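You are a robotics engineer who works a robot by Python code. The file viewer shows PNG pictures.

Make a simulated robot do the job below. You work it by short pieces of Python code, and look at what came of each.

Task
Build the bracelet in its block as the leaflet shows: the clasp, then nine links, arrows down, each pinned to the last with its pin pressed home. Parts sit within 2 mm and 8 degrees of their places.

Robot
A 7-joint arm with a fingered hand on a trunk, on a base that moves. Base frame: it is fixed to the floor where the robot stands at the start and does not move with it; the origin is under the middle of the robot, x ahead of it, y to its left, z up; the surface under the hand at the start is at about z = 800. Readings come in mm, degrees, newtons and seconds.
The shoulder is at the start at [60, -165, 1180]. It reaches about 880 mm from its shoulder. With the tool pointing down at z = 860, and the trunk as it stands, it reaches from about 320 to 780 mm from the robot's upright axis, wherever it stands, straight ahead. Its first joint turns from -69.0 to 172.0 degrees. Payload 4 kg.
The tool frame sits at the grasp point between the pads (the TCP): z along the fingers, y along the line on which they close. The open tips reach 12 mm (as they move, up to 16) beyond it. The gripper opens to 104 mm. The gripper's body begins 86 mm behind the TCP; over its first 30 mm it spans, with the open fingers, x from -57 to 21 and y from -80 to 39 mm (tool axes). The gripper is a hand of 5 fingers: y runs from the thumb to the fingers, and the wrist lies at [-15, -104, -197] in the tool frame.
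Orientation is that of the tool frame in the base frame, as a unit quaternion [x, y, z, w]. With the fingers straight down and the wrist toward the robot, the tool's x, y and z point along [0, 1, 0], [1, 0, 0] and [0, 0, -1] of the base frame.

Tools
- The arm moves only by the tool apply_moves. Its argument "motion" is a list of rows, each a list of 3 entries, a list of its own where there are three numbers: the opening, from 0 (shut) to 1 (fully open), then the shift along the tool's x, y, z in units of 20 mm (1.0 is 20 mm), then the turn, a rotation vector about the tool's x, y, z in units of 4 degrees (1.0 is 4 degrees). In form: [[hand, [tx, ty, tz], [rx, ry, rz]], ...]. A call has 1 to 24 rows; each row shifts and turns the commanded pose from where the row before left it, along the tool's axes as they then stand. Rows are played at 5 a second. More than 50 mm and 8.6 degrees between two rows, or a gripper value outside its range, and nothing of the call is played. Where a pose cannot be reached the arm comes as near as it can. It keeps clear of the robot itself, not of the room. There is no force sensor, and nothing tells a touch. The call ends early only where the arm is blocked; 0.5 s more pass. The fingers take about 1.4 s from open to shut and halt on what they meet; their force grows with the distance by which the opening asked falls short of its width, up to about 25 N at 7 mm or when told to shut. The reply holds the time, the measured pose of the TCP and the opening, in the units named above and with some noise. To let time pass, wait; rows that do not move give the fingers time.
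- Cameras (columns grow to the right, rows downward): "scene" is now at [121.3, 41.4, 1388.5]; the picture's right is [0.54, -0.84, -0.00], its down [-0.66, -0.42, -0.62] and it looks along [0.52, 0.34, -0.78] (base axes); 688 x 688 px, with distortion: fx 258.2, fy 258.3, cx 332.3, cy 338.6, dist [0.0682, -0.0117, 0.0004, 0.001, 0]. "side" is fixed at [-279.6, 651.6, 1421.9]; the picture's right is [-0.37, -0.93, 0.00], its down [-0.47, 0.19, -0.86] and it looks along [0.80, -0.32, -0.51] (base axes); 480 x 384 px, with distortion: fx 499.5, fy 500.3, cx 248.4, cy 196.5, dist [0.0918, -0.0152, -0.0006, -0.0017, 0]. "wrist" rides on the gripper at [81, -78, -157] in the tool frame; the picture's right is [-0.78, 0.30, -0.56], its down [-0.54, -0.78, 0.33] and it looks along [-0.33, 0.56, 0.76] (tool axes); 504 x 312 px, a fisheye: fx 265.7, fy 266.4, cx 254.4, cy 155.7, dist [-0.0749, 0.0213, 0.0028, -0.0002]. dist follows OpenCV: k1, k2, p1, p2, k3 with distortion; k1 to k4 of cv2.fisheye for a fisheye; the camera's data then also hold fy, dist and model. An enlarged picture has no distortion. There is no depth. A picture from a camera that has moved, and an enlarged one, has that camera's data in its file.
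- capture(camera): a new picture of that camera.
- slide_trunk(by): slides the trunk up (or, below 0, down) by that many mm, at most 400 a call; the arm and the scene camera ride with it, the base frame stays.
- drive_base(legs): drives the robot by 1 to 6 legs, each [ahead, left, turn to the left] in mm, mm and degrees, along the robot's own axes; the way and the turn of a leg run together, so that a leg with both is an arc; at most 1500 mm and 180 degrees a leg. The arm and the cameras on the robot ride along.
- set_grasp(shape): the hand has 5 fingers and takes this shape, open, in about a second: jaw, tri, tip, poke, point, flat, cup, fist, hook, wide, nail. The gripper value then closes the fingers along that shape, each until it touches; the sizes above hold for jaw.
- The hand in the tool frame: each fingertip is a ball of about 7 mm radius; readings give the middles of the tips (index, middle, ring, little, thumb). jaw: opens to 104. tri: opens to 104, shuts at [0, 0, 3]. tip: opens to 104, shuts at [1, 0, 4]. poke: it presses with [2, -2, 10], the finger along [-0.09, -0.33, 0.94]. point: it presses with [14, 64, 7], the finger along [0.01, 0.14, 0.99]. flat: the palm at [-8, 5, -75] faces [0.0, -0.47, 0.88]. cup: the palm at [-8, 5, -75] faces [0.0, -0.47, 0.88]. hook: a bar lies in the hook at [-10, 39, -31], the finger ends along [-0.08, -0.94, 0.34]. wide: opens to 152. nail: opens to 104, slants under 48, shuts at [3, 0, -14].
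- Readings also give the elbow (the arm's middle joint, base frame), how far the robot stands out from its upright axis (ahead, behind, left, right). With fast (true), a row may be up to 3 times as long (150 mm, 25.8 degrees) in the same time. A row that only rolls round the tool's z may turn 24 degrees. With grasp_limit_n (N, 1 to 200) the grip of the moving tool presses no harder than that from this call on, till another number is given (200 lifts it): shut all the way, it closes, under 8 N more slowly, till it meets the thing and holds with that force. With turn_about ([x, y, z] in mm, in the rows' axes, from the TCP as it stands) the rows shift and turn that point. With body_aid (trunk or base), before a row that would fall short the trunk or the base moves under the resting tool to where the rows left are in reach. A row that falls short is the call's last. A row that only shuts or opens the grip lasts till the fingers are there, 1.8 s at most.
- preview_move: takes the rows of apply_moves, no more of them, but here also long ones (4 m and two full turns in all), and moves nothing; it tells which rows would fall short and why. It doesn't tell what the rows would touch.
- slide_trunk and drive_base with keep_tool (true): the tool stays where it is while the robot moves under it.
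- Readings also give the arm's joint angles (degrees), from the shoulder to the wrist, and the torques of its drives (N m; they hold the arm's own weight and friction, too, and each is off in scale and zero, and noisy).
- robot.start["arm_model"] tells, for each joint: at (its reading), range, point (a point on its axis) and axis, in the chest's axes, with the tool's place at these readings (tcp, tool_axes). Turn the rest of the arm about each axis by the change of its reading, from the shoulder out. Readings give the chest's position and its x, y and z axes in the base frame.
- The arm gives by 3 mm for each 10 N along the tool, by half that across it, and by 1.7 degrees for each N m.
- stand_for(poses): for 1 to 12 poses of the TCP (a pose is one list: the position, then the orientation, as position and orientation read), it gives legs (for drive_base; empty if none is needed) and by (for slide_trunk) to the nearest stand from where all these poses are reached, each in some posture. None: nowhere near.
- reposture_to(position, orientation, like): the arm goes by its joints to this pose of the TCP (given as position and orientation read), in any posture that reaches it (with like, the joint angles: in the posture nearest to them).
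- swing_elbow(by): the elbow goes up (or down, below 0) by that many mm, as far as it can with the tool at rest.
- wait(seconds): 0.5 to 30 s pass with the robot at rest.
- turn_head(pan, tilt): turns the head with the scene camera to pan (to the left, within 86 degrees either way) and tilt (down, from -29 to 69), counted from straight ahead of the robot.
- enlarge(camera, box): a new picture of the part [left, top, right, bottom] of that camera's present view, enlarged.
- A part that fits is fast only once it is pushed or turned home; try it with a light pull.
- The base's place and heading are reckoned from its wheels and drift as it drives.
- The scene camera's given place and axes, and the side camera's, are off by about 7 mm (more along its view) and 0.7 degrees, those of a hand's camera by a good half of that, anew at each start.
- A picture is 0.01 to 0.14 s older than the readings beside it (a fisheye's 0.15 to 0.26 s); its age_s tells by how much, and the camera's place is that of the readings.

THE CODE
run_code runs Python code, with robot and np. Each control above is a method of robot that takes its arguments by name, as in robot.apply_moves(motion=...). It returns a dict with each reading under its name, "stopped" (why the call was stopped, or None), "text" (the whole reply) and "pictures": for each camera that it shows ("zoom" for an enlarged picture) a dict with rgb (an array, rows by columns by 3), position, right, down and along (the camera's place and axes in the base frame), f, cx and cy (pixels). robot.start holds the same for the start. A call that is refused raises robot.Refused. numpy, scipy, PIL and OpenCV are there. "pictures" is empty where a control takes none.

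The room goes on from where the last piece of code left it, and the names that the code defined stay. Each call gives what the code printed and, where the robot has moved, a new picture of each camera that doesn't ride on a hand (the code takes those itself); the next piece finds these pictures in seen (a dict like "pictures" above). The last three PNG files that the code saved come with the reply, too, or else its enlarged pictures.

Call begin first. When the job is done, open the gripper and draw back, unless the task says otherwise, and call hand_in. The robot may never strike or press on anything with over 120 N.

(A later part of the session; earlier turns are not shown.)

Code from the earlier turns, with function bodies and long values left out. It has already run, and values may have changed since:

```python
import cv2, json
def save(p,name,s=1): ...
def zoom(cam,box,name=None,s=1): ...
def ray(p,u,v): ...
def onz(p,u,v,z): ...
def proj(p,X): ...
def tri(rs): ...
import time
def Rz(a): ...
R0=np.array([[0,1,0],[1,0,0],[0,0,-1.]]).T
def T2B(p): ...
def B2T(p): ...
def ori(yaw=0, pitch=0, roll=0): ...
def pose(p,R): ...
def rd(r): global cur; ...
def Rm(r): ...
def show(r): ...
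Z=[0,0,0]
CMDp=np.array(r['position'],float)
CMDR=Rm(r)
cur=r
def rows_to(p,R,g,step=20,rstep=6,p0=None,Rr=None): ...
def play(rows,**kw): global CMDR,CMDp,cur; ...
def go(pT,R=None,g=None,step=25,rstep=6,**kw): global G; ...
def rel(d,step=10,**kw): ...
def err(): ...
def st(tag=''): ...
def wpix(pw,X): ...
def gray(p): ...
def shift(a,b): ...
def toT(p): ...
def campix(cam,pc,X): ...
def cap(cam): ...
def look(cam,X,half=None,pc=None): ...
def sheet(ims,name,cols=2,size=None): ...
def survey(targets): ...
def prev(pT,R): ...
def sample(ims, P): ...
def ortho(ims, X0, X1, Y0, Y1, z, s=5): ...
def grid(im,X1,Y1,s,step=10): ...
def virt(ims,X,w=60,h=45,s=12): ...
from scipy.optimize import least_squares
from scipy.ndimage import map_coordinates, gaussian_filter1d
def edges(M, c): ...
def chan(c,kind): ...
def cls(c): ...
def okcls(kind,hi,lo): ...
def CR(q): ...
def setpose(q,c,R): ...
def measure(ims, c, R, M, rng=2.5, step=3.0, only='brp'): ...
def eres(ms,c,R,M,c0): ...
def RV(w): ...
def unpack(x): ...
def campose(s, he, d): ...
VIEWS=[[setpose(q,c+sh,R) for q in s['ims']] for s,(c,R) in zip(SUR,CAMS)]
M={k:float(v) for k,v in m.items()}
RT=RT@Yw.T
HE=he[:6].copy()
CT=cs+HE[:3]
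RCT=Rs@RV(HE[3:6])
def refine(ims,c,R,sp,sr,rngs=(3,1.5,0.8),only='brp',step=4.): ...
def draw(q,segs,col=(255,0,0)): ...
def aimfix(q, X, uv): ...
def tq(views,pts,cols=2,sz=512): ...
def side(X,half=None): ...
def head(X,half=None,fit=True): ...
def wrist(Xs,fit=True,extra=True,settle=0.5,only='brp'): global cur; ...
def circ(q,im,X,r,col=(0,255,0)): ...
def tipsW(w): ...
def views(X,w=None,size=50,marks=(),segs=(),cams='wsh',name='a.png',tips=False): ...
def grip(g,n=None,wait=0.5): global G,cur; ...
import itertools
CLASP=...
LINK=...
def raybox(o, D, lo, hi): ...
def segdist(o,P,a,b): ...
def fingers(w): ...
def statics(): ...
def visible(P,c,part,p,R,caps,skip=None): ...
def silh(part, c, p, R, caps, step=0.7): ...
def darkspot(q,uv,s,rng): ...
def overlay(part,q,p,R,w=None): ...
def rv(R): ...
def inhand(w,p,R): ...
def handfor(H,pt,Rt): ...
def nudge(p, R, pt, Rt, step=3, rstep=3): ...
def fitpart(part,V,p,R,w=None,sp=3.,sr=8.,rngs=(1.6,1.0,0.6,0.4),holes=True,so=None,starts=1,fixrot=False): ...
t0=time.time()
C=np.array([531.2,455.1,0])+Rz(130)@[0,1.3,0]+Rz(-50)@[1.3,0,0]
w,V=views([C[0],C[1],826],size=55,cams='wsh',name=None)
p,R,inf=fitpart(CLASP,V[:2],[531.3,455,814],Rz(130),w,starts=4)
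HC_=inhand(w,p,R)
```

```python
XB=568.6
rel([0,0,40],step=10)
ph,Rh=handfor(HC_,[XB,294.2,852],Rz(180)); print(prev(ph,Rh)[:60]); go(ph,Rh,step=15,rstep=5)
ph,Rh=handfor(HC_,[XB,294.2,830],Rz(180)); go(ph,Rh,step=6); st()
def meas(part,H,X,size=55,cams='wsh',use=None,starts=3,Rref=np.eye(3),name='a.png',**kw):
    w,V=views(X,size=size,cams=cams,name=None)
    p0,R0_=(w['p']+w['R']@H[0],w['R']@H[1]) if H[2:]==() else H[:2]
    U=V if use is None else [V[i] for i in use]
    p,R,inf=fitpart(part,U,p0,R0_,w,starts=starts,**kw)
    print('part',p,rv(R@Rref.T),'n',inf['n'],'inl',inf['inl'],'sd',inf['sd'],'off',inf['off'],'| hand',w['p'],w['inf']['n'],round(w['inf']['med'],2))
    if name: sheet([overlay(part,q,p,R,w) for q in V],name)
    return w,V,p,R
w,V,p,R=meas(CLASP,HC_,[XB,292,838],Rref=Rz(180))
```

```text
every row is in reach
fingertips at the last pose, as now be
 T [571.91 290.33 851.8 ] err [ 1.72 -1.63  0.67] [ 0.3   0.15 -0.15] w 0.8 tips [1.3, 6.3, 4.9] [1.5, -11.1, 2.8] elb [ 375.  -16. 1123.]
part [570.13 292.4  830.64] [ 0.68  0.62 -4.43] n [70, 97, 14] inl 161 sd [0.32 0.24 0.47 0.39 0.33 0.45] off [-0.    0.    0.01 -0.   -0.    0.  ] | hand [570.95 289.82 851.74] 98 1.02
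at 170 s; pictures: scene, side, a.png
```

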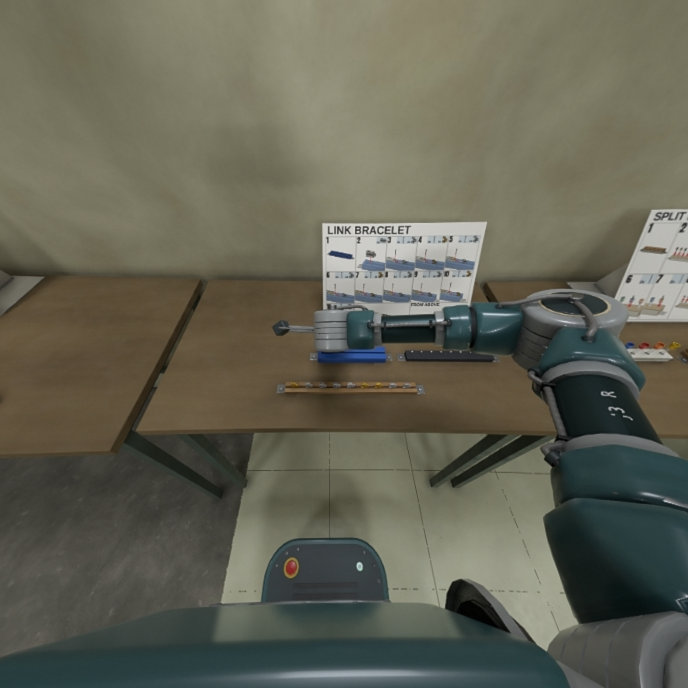

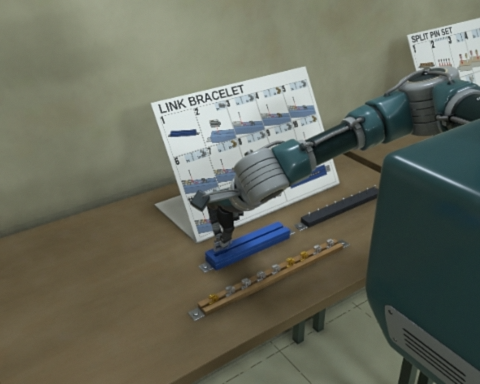

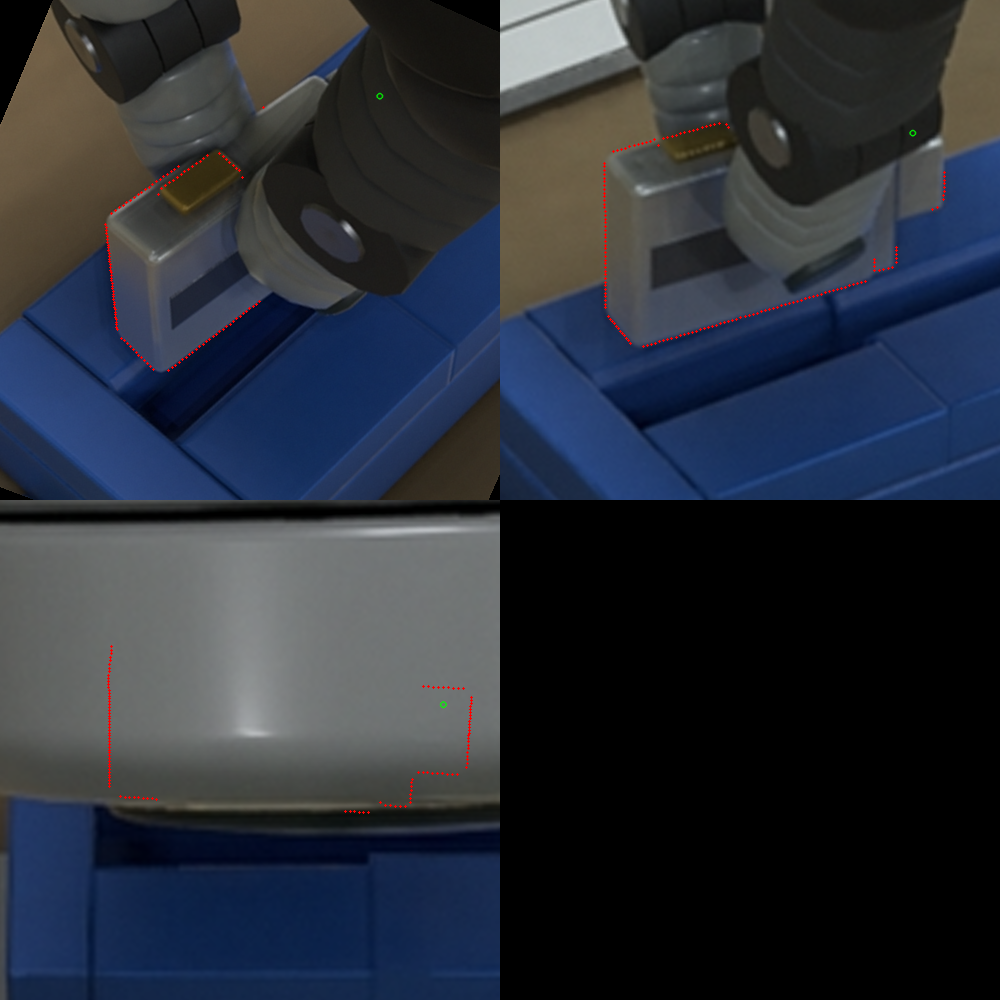

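```python
def dbg(w,name='a.png'):
    out=[]
    for q in w['ims']:
        im=draw(q,[e[:2] for e in edges(M,q['position'])])
        for m_ in w['inf']['ms']:
            cv2.circle(im,(int(round(m_[2]*q['f']+q['cx'])),int(round(m_[3]*q['f']+q['cy']))),2,(0,255,0),-1)
        out.append(im)
    sheet(out,name,2)
    ms=w['inf']['ms']; e=eres(ms,w['c'],w['Rc'],M,w['c']); E=edges(M,w['c'])
    for i in np.unique(ms[:,0]).astype(int): print(i,E[i][2],E[i][4],np.round(E[i][0]),np.round(E[i][1]),(ms[:,0]==i).sum(),np.round(np.median(e[ms[:,0]==i]),2),np.round(np.std(e[ms[:,0]==i]),2))
    print(w['inf']['x'])
dbg(w)
```

```text
0 blue b [589. 135. 824.] [589. 317. 824.] 11 1.23 0.76
1 lumb b [549. 135. 824.] [549. 317. 824.] 17 1.28 0.57
2 blue b [549. 135. 802.] [549. 317. 802.] 16 -1.03 0.03
3 lumb b [550. 319. 824.] [588. 319. 824.] 19 0.59 0.62
4 blue b [589. 319. 804.] [589. 319. 823.] 12 -1.22 0.24
8 wood r [482.  70. 813.] [482. 396. 813.] 13 -0.19 0.4
9 red r [456. 398. 813.] [463. 398. 813.] 5 0.1 0.17
10 red r [473. 398. 813.] [481. 398. 813.] 5 -0.07 0.09
[-0.16 -0.62  0.01  0.08  0.22 -0.06]
at 170 s; pictures: a.png
```

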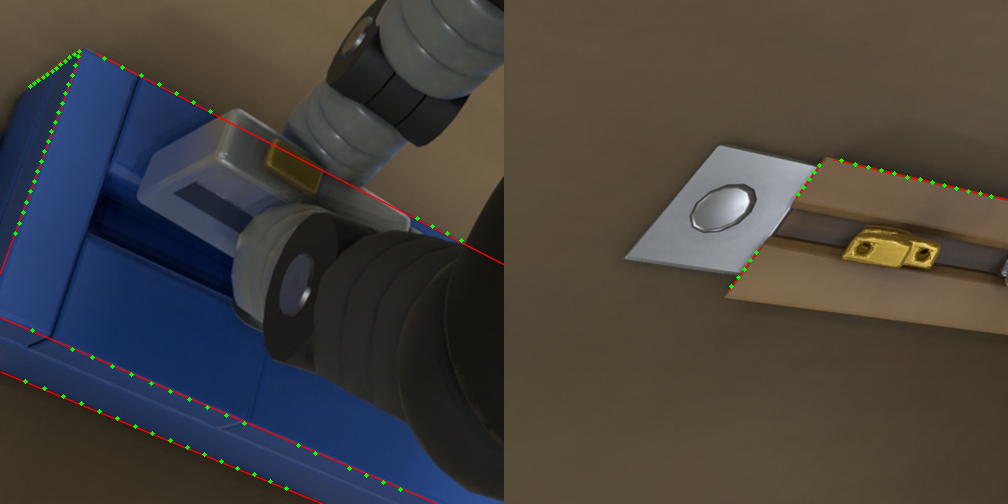

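```python
def wrist(Xs,fit=True,extra=True,settle=0.5,only='brp',nx=4):
    global cur
    r=robot.wait(seconds=settle); cur=r
    pc=cap('wrist'); Rt=RT.T@Rm(r); pt=B2T(r['position'])
    c=pc['position']+Rt@HE[:3]; R=CR(pc)@RV(HE[3:6])
    c=0.5*(c+pt+Rt@CT)
    pcc=setpose(pc,c,R); ims=[look('wrist',X,pc=pcc) for X in Xs]
    if fit and extra:
        cand=[[568.6,y,815] for y in (315,140,70,-150,270,225,180,15,-40,-95)]+[[468.5,y,812] for y in (390,75,330,270,210,140)]
        got=[wpix(pcc,X) for X in Xs]; n=0
        key=lambda X:np.linalg.norm(np.array(X)-pt)*(0.4 if X[1] in(315,140,70,-150,390,75) else 1)
        for X in sorted(cand,key=key):
            u=wpix(pcc,X)
            if not(25<u[0]<330 and 10<u[1]<308) or (u[0]>275 and 100<u[1]<255): continue
            if min([np.abs(u-g).max() for g in got]+[99])<28: continue
            ims.append(look('wrist',X,pc=pcc)); got.append(u); n+=1
            if n>=nx: break
    inf=dict(n=0,med=0)
    if fit:
        c1,R1,inf=refine(ims,c,R,0.9,0.15,(3,1.5,0.8),only,step=3); inf['dc']=c1-c; c,R=c1,R1
    ims=[setpose(q,c,R) for q in ims]
    Rt=R@RCT.T; pt=c-Rt@CT
    return dict(ims=ims,p=pt,R=Rt,c=c,Rc=R,inf=inf,pc=setpose(pc,c,R),tips=np.array(r['fingertips']),cmd=B2T(CMDp),cmdR=RT.T@CMDR,read=B2T(r['position']))
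HC_=inhand(w,p,R)
nudge(p,R,[XB,294.1,826],Rz(180))
w,V,p,R=meas(CLASP,HC_,[XB,294,834],Rref=Rz(180),cams='ws'); st()
```

```text
part [567.66 295.62 827.83] [-0.54 -0.18  0.68] n [70, 84] inl 147 sd [0.39 0.25 0.54 0.4  0.36 0.53] off [-0.01  0.    0.06  0.  ] | hand [568.56 293.65 848.73] 237 0.38
 T [568.79 293.08 848.7 ] err [ 0.33 -0.82  2.21] [-0.08 -0.14  0.04] w 0.7 tips [1.3, 6.3, 4.9] [1.5, -11.1, 2.8] elb [ 369.  -16. 1125.]
at 172 s; pictures: scene, side, a.png
```

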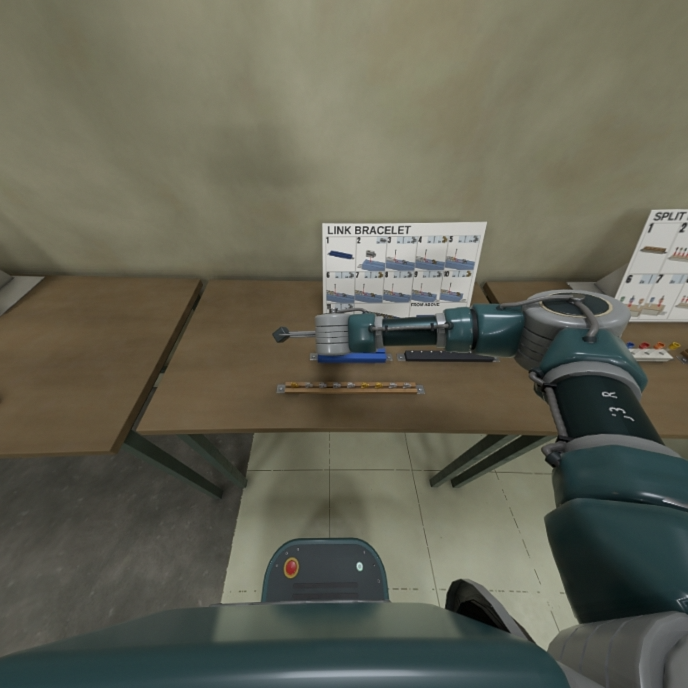

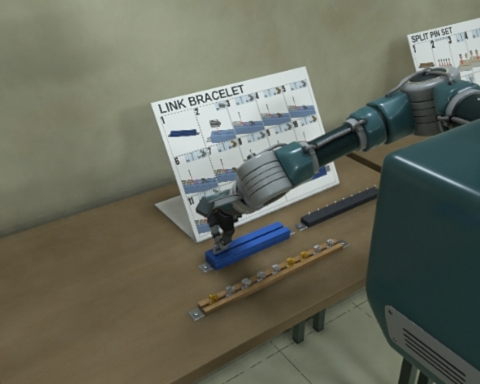

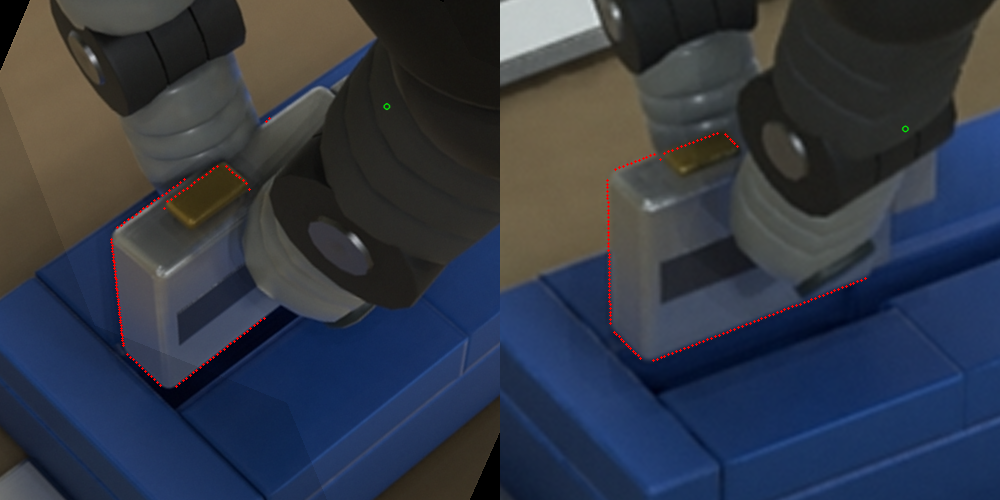

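```python
HC_=inhand(w,p,R); print(HC_[0])
SV=[]
def servo(hp,target,tol=(0.35,0.35,0.6),gain=0.7,n=8,X=None,verbose=True,w=None):
    # bring the hand-fixed point hp to target
    target=np.array(target,float); X=target if X is None else X
    for i in range(n+1):
        if w is None or i: w=wrist([X])
        p=w['p']+w['R']@hp; e=target-p
        SV.append((w['cmd'],w['p'],w['read'],w['R'],w['cmdR']))
        if verbose: print('  servo',i,'e',e,'hand-cmd',w['p']-w['cmd'],w['inf']['n'])
        if (abs(e)<tol).all() or i==n: break
        rel(e*gain,step=5)
    return w,p
w,p=servo(HC_[0],[XB,294.15,825.3])
```

```text
[ 2.27 -2.58 20.73]
  servo 0 e [ 0.97 -1.4  -2.47] hand-cmd [ 0.08 -0.32  2.18] 240
  servo 1 e [ 0.88 -0.56 -1.33] hand-cmd [-0.49 -0.17  2.77] 240
  servo 2 e [ 0.07 -0.76 -0.93] hand-cmd [-0.31  0.4   3.29] 215
  servo 3 e [ 0.11  0.11 -0.3 ] hand-cmd [-0.41  0.06  3.32] 219
at 176 s; pictures: scene, side, 555_zoom.png, 556_zoom.png, 557_zoom.png
```

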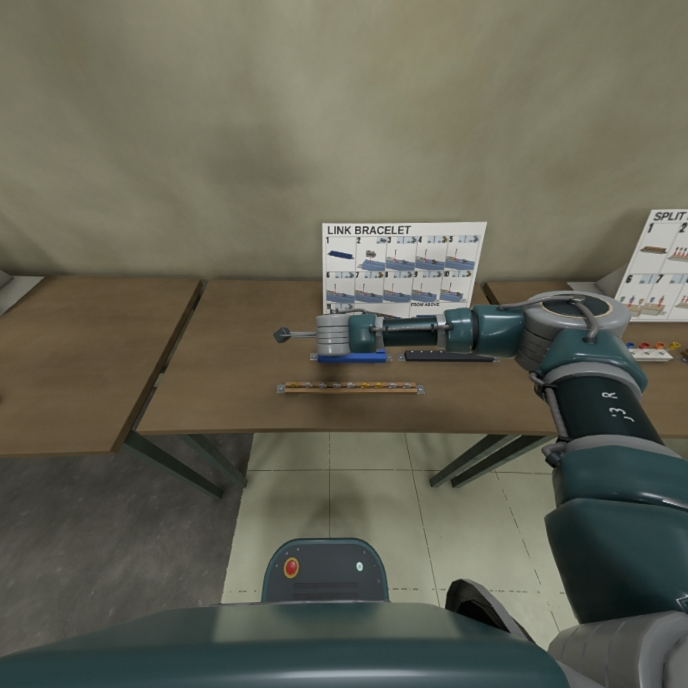

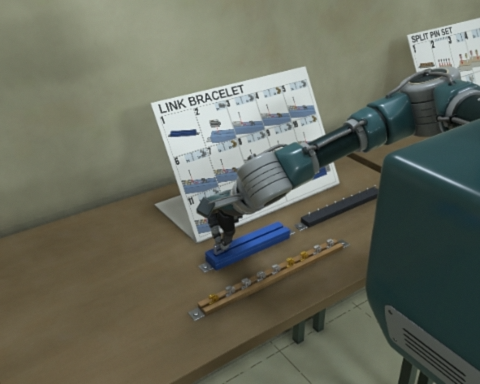

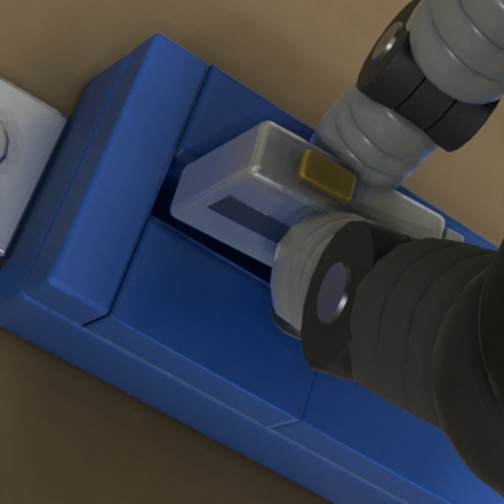

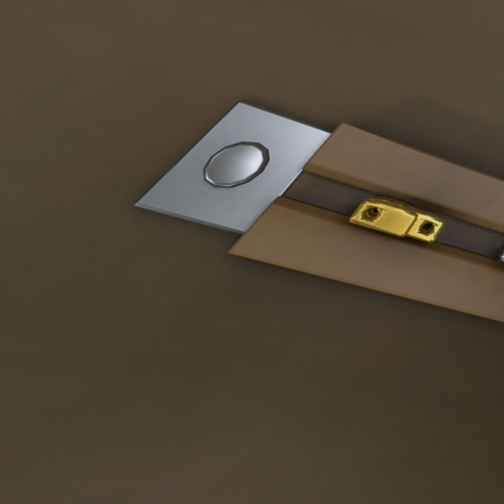

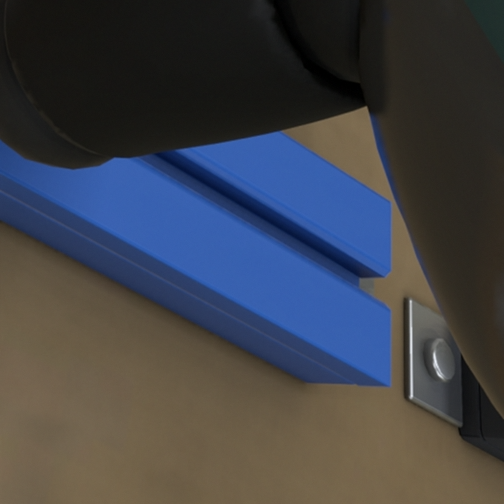

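```python
rel([0,0,-3.5],step=1.2)
w,V,p,R=meas(CLASP,HC_,[XB,294,830],Rref=Rz(180),cams='ws'); st(); print(inhand(w,p,R)[0],w['p']-w['cmd'])
```

```text
part [570.36 291.35 820.26] [-2.16  0.13  2.61] n [51, 40] inl 79 sd [0.51 0.35 0.77 0.48 0.71 0.46] off [ 0.01 -0.02 -0.06  0.07] | hand [569.46 291.37 843.54] 235 0.29
 T [569.44 291.98 843.1 ] err [-0.36 -0.01  3.42] [-0.08 -0.14  0.04] w 0.7 tips [1.6, 7.4, 4.9] [-0.2, -11.2, 3.3] elb [ 370.  -18. 1120.]
[ 0.27 -0.98 23.28] [-0.34 -0.63  3.86]
at 177 s; pictures: scene, side, a.png
```

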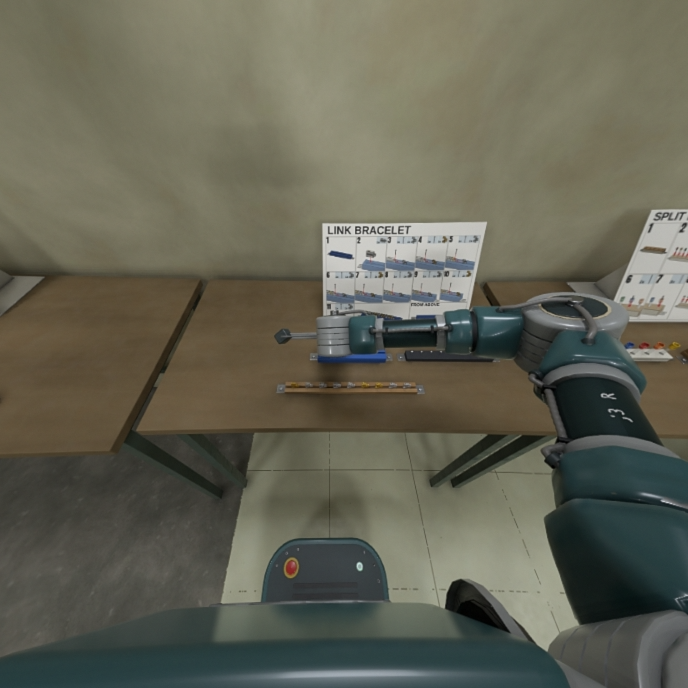

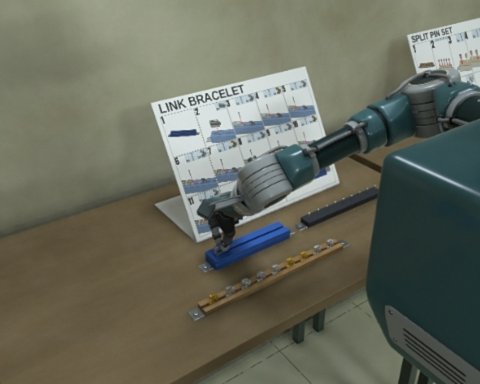

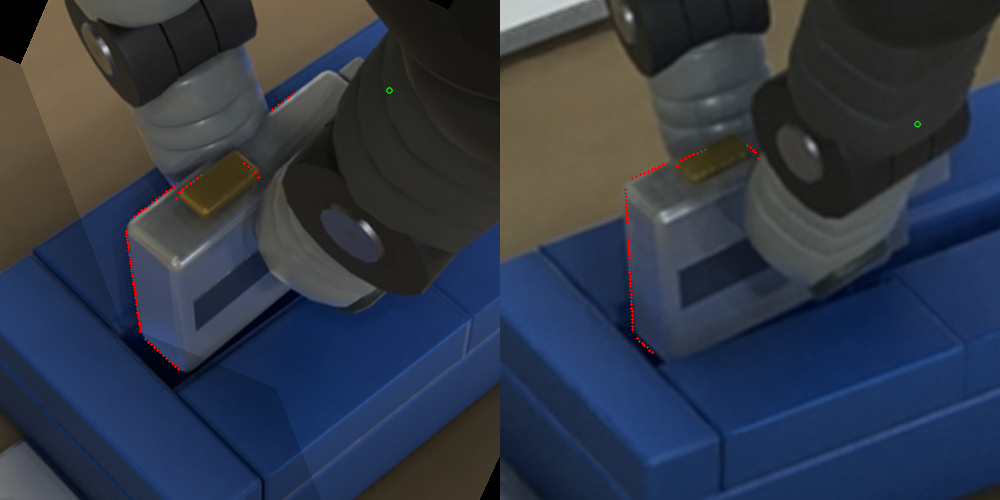

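```python
p,R,inf=fitpart(CLASP,V,w['p']+w['R']@HC_[0],w['R']@HC_[1],w,sp=0.5,starts=3); print(p,rv(R@Rz(180)),inf)
rel([0,1.2,0],step=1.2)
w,V,p,R=meas(CLASP,HC_,[XB,294,830],Rref=Rz(180),cams='ws',sp=0.5); st(); print(inhand(w,p,R)[0],w['p']-w['cmd'])
```

```text
[568.87 292.37 822.86] [-2.49 -0.33  2.38] {'n': [56, 34], 'med': 0.037, 'sd': array([0.26, 0.19, 0.4 , 0.44, 0.67, 0.44]), 'inl': 82, 'off': array([ 0.02, -0.04, -0.06,  0.07]), 'score': np.float64(67.0)}
part [566.55 293.7  821.5 ] [-2.47  6.42  4.61] n [48, 35] inl 82 sd [0.25 0.18 0.36 0.58 1.03 0.55] off [-0.01 -0.01  0.05  0.11] | hand [569.31 292.44 842.59] 212 0.3
 T [568.82 292.76 843.2 ] err [-0.99 -0.43  3.52] [-0.15 -0.05  0.04] w 0.7 tips [1.0, 7.7, 4.5] [-0.2, -11.2, 3.3] elb [ 371.  -19. 1119.]
[ 1.57 -4.46 20.77] [-0.49 -0.75  2.91]
at 178 s; pictures: scene, side, a.png
```

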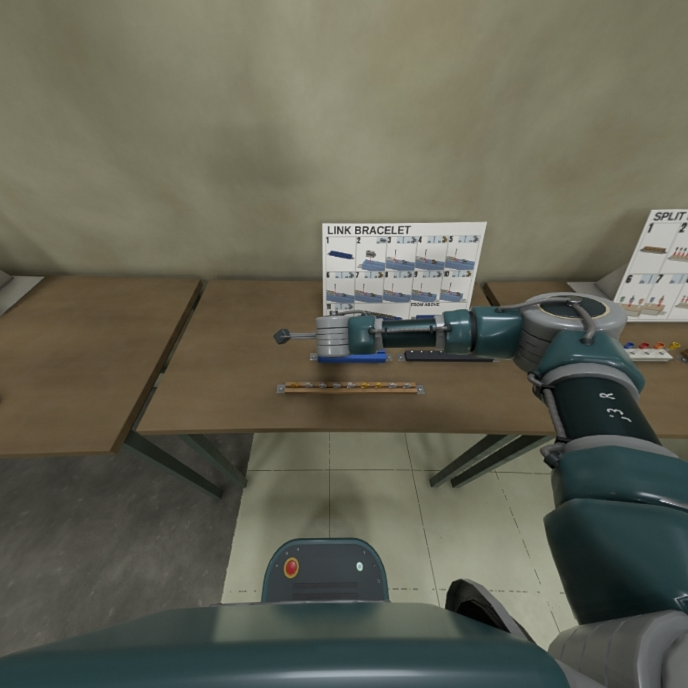

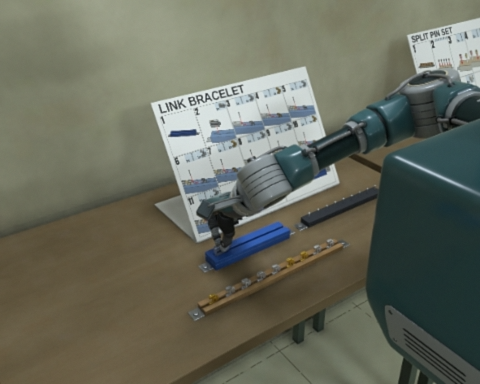

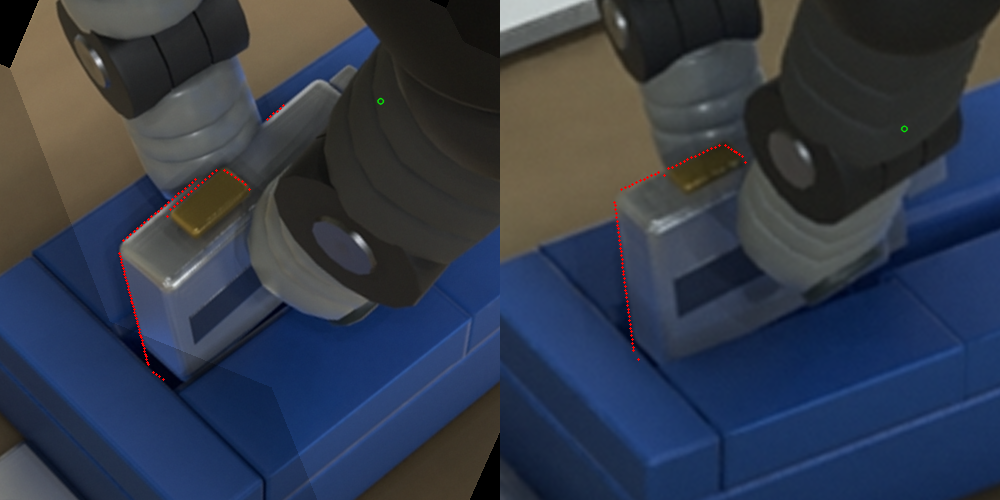

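```python
rel([0,0,7],step=2.5)
w,V,p,R=meas(CLASP,HC_,[XB,294,834],Rref=Rz(180),cams='ws',sp=1.0,starts=5); st(); print(inhand(w,p,R)[0],w['p']-w['cmd'])
```

```text
part [568.66 294.95 828.39] [-0.77  0.14  1.85] n [79, 82] inl 143 sd [0.32 0.22 0.45 0.41 0.37 0.4 ] off [-0.02 -0.    0.1   0.02] | hand [569.56 293.22 849.32] 229 0.21
 T [570.52 293.78 849.2 ] err [0.71 0.58 2.52] [-0.08 -0.14  0.04] w 0.7 tips [1.0, 7.7, 4.5] [-0.2, -11.2, 3.3] elb [ 372.  -17. 1121.]
[ 2.   -2.58 20.77] [-0.24  0.03  2.64]
at 180 s; pictures: scene, side, a.png
```

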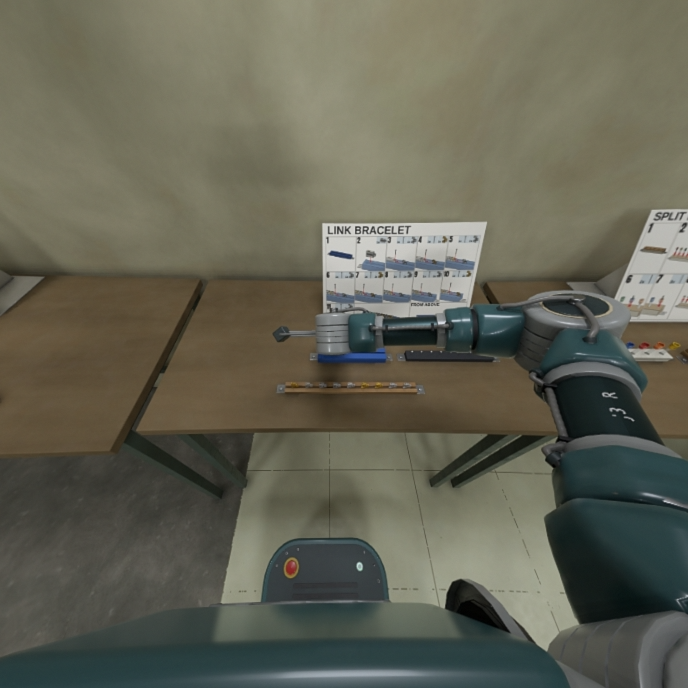

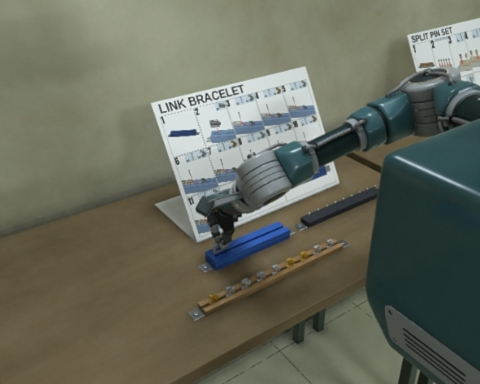

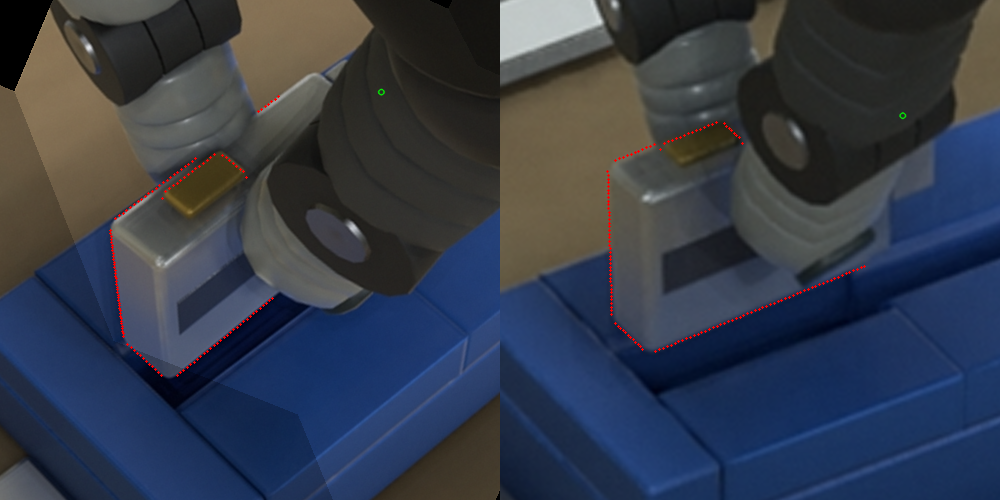

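```python
HC_=inhand(w,p,R)
nudge(p,R,[XB,294.45,826],RV([-0.7,0,0])@Rz(180))
w,p=servo(HC_[0],[XB,294.45,824.5],tol=(0.35,0.25,0.5))
print(rv(w['R']@HC_[1]@Rz(180)))
rel([0,0,-2.5],step=1.2)
w,V,p,R=meas(CLASP,HC_,[XB,294,830],Rref=Rz(180),cams='ws',sp=0.4,sr=3); print(w['p']+w['R']@HC_[0],w['p']-w['cmd'])
```

```text
servo 0 e [-0.   -0.11 -1.26] hand-cmd [-0.16  0.15  2.39] 216
  servo 1 e [ 0.04 -0.22 -0.65] hand-cmd [-0.18  0.34  2.67] 218
  servo 2 e [-0.9   0.53  0.26] hand-cmd [ 0.69 -0.27  2.22] 229
  servo 3 e [0.21 0.24 0.82] hand-cmd [ 0.24 -0.36  1.48] 212
  servo 4 e [0.24 0.08 0.26] hand-cmd [ 0.06 -0.37  1.46] 213
[-0.69  0.26  0.08]
part [568.49 294.3  821.94] [-1.68 -0.56 -0.07] n [58, 42] inl 91 sd [0.21 0.16 0.3  0.44 0.66 0.43] off [-0.   -0.02  0.01  0.06] | hand [569.07 292.86 842.87] 204 0.36
[568.2  294.65 821.94] [-0.11 -0.09  1.66]
at 186 s; pictures: scene, side, a.png
```

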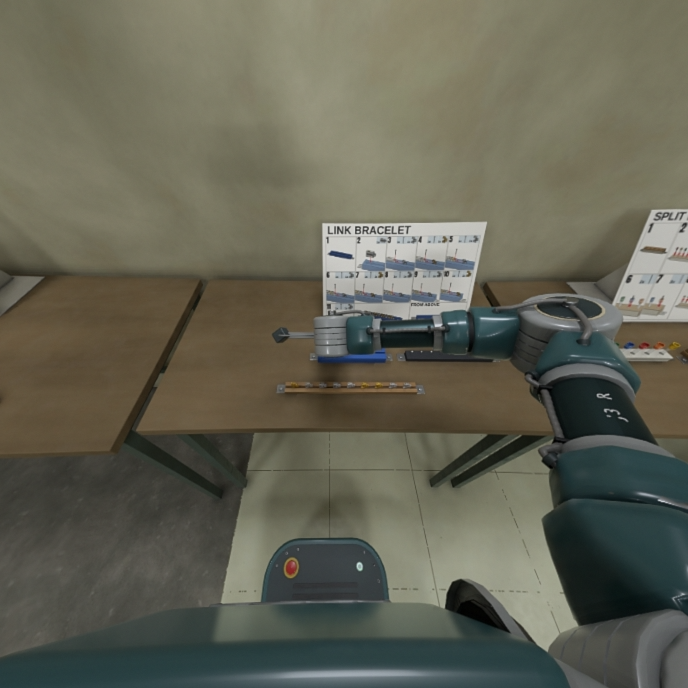

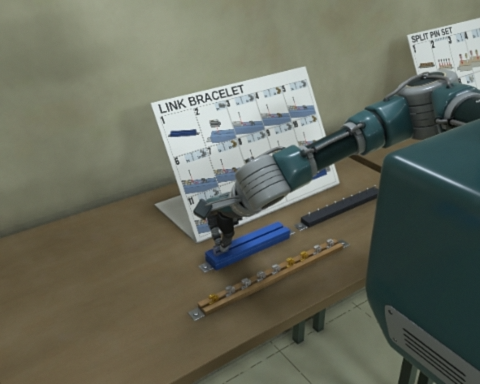

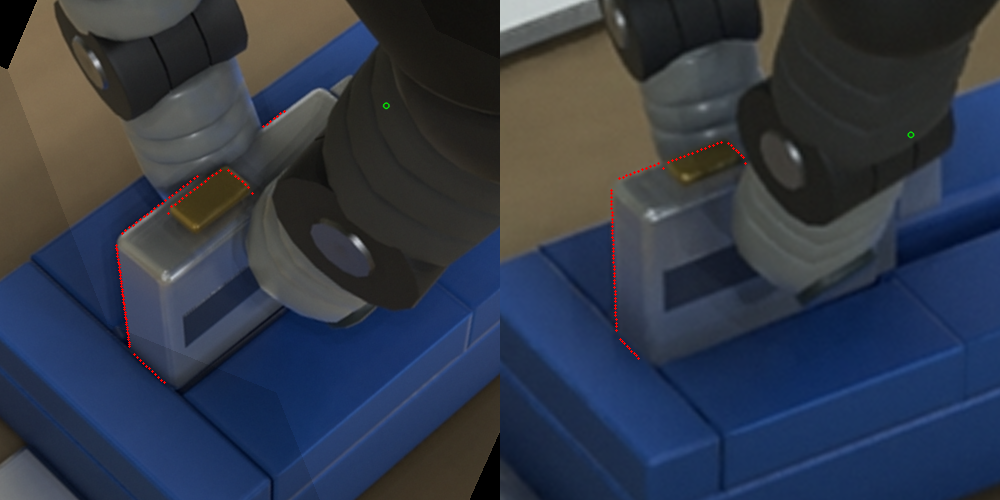

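```python
rel([0.2,-0.2,-3],step=1.2)
w,V,p,R=meas(CLASP,HC_,[XB,294,828],Rref=Rz(180),cams='ws',sp=0.4,sr=3,name=None); print(w['p']+w['R']@HC_[0],w['p']-w['cmd'])
if abs(rv(R@Rz(180))).max()<3:
    rel([0,0,815.4-(w['p']+w['R']@HC_[0])[2]],step=1.2)
    w,V,p,R=meas(CLASP,HC_,[XB,294,826],Rref=Rz(180),cams='ws',sp=0.4,sr=3,name=None); print(w['p']+w['R']@HC_[0],w['p']-w['cmd'])
sheet([overlay(CLASP,q,p,R,w) for q in V],'a.png')
```

```text
part [569.91 292.63 819.32] [-4.67 -5.1  -1.75] n [59, 45] inl 94 sd [0.21 0.16 0.29 0.51 0.78 0.45] off [ 0.02 -0.06 -0.07  0.1 ] | hand [569.14 292.36 839.94] 218 0.34
[568.22 294.15 819.01] [-0.25 -0.39  1.73]
at 187 s; pictures: scene, side, a.png
```

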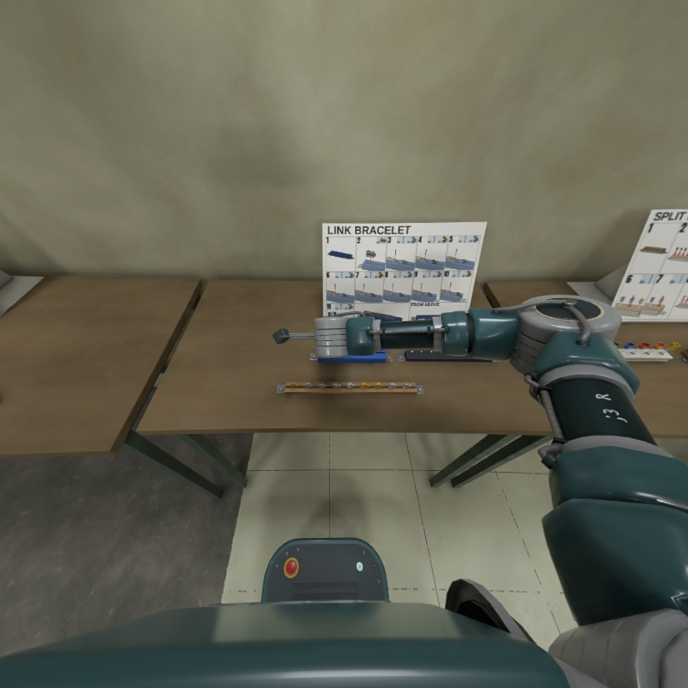

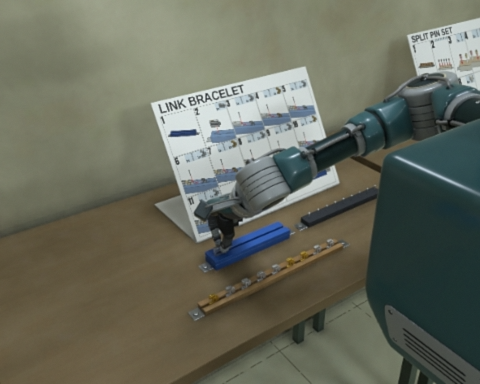

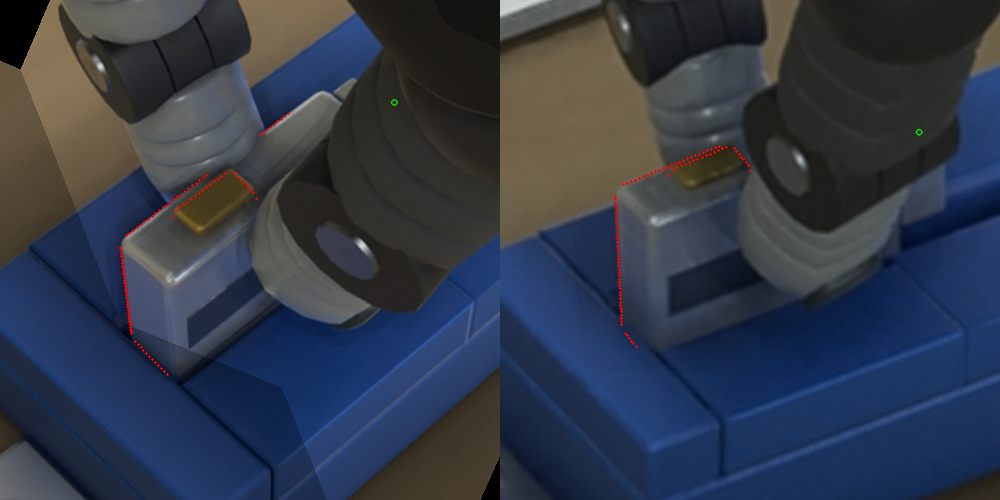

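```python
OCC=[(np.array([548,309.7,800.]),np.array([589,319,823.7]))]
pp,RR=w['p']+w['R']@HC_[0],w['R']@HC_[1]
def wire(part,q,p,R):
    segs=[]
    for lo,hi,r in part['boxes']:
        c=np.array(list(itertools.product(*zip(lo,hi))))
        for a,b in itertools.combinations(c,2):
            if (a!=b).sum()==1: segs.append((p+R@a,p+R@b))
    return draw(dict(q,rgb=q.get('raw',q['rgb'])),segs)
sheet([wire(CLASP,q,pp,RR) for q in V],'a.png')
```

```text
at 187 s; pictures: a.png
```

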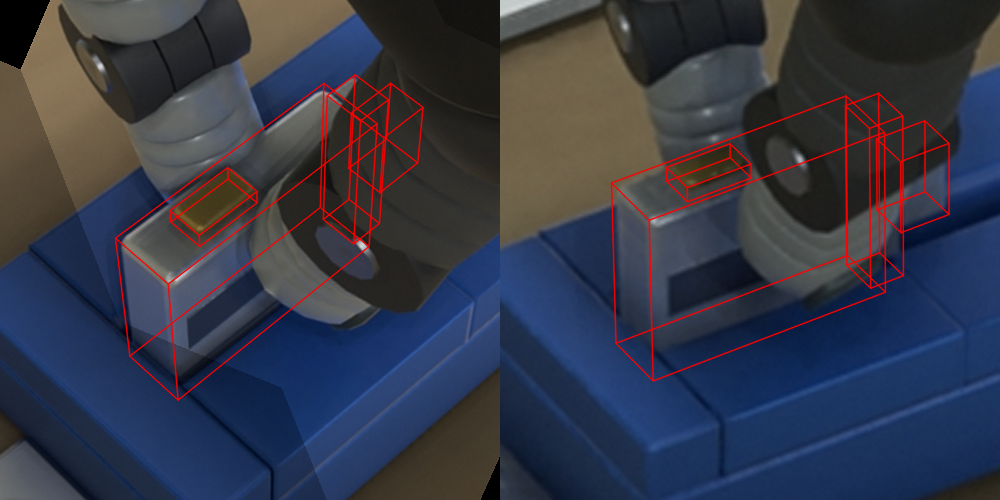

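```python
rel([0.2,0.2,-3.6],step=1.2)
w=wrist([[XB,294,826]]); print(w['p']+w['R']@HC_[0],w['p']-w['cmd'])
play([[0.06,Z,Z],[0.12,Z,Z],[0.2,Z,Z]]); grip(0.2)
rel([0,0,30],step=8)
go([520,190,880],ori(0),step=20)
w,V,p,R=meas(CLASP,(np.array([XB,294.2,815.8]),Rz(180),1),[XB,290,826],Rref=Rz(180),cams='wsh',sp=1,sr=3)
CLP=(p,R); print('lug hole',p+R@CLASP['holes'][0])
```

```text
[568.27 294.5  815.53] [-0.41 -0.25  1.85]
part [568.53 294.78 815.2 ] [0.13 0.69 0.3 ] n [103, 51, 102] inl 221 sd [0.21 0.09 0.29 0.41 1.08 0.32] off [-0.08  0.02  0.21 -0.13  0.08 -0.1 ] | hand [520.27 189.75 881.65] 270 0.28
lug hole [568.83 273.44 830.75]
at 195 s; pictures: scene, side, a.png
```

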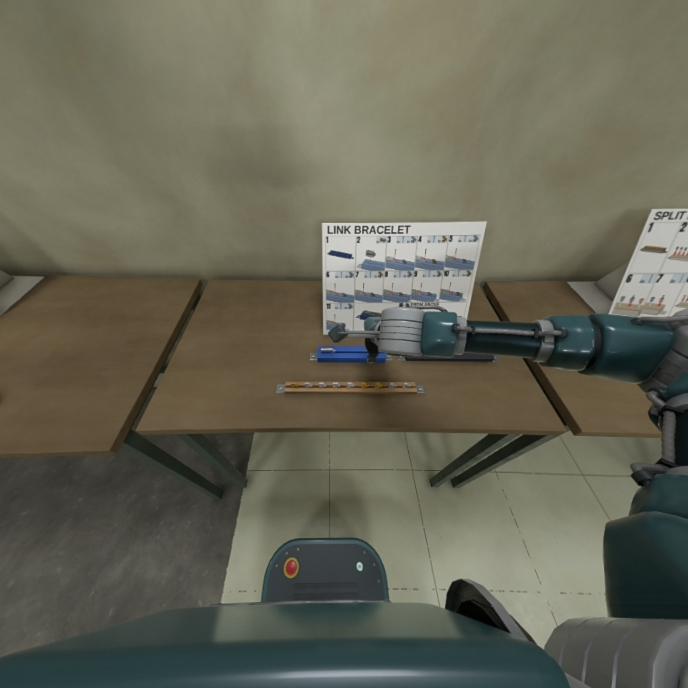

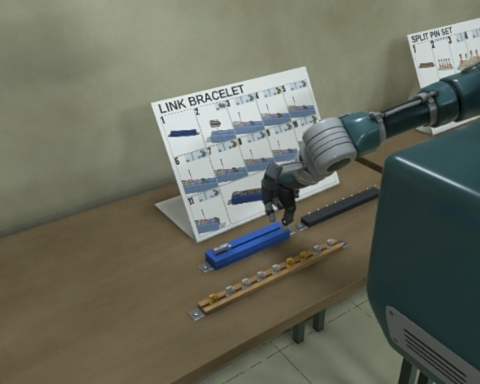

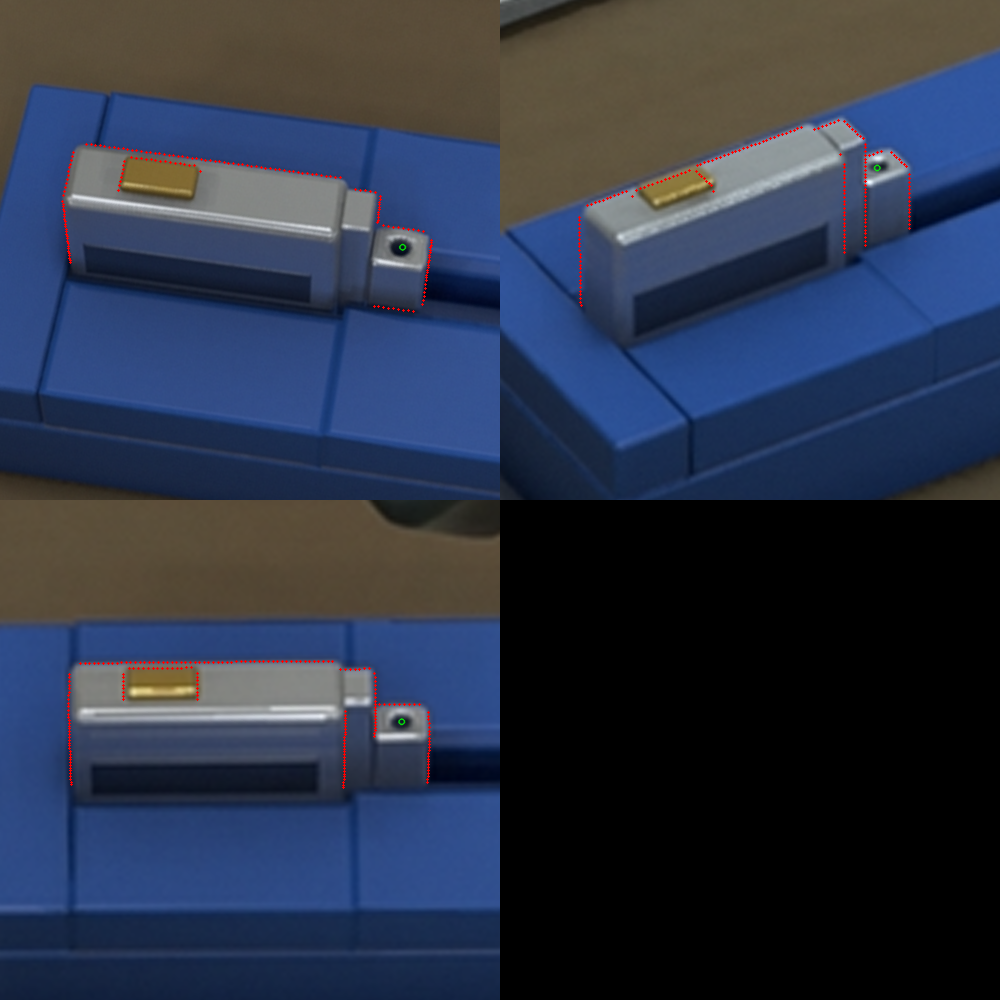

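```python
LINK['piv']=(0,-7,14)
LP=[]
for k in range(9):
    y=274.1+(3-k)*36.5; X=[468.5,y-6,818]
    Vs=[]
    for i in (0,1,2,8,11,12,13):
        q=virt(VIEWS[i],X,32,32,12)
        if (q['rgb'].sum(-1)==0).mean()<0.02 and not(i in(11,12) and y<200) and not (i==13 and y<200): Vs.append(q)
    p,R,inf=fitpart(LINK,Vs,[468.5,y,807],np.eye(3),None,sp=2,sr=3); LP.append(p)
    print(k,p,rv(R),inf['n'],inf['med'])
    if k==3: sheet([overlay(LINK,q,p,R) for q in Vs],'a.png',3)
```

```text
0 [469.04 384.05 807.26] [ 2.38 -1.97  1.05] [47, 44, 42, 51, 53] 0.131
1 [468.67 347.42 807.32] [-1.52 -0.46 -0.42] [52, 53, 35, 42, 29, 54] 0.099
2 [468.7  309.29 806.87] [ 0.49 -0.1  -0.8 ] [83, 81, 88, 71, 84, 78, 87] 0.128
3 [468.66 274.28 806.8 ] [ 0.42 -0.21 -0.49] [87, 85, 88, 73, 92, 66, 88] 0.136
4 [468.71 239.28 806.73] [ 0.31 -0.22 -0.6 ] [84, 76, 83, 74, 79, 71, 80] 0.124
5 [468.32 201.93 807.91] [ 5.08 -0.44  0.76] [48, 71, 50, 42, 54, 41, 54] 0.101
6 [469.   164.58 806.1 ] [-1.32 -0.63 -2.79] [70, 62, 44, 51] 0.13
7 [469.14 127.7  804.88] [-3.37 -0.12 -6.51] [66, 53, 37, 41] 0.146
8 [468.84  91.13 806.24] [-4.53 -0.53 -6.96] [49, 45, 44, 16] 0.127
at 195 s; pictures: a.png
```

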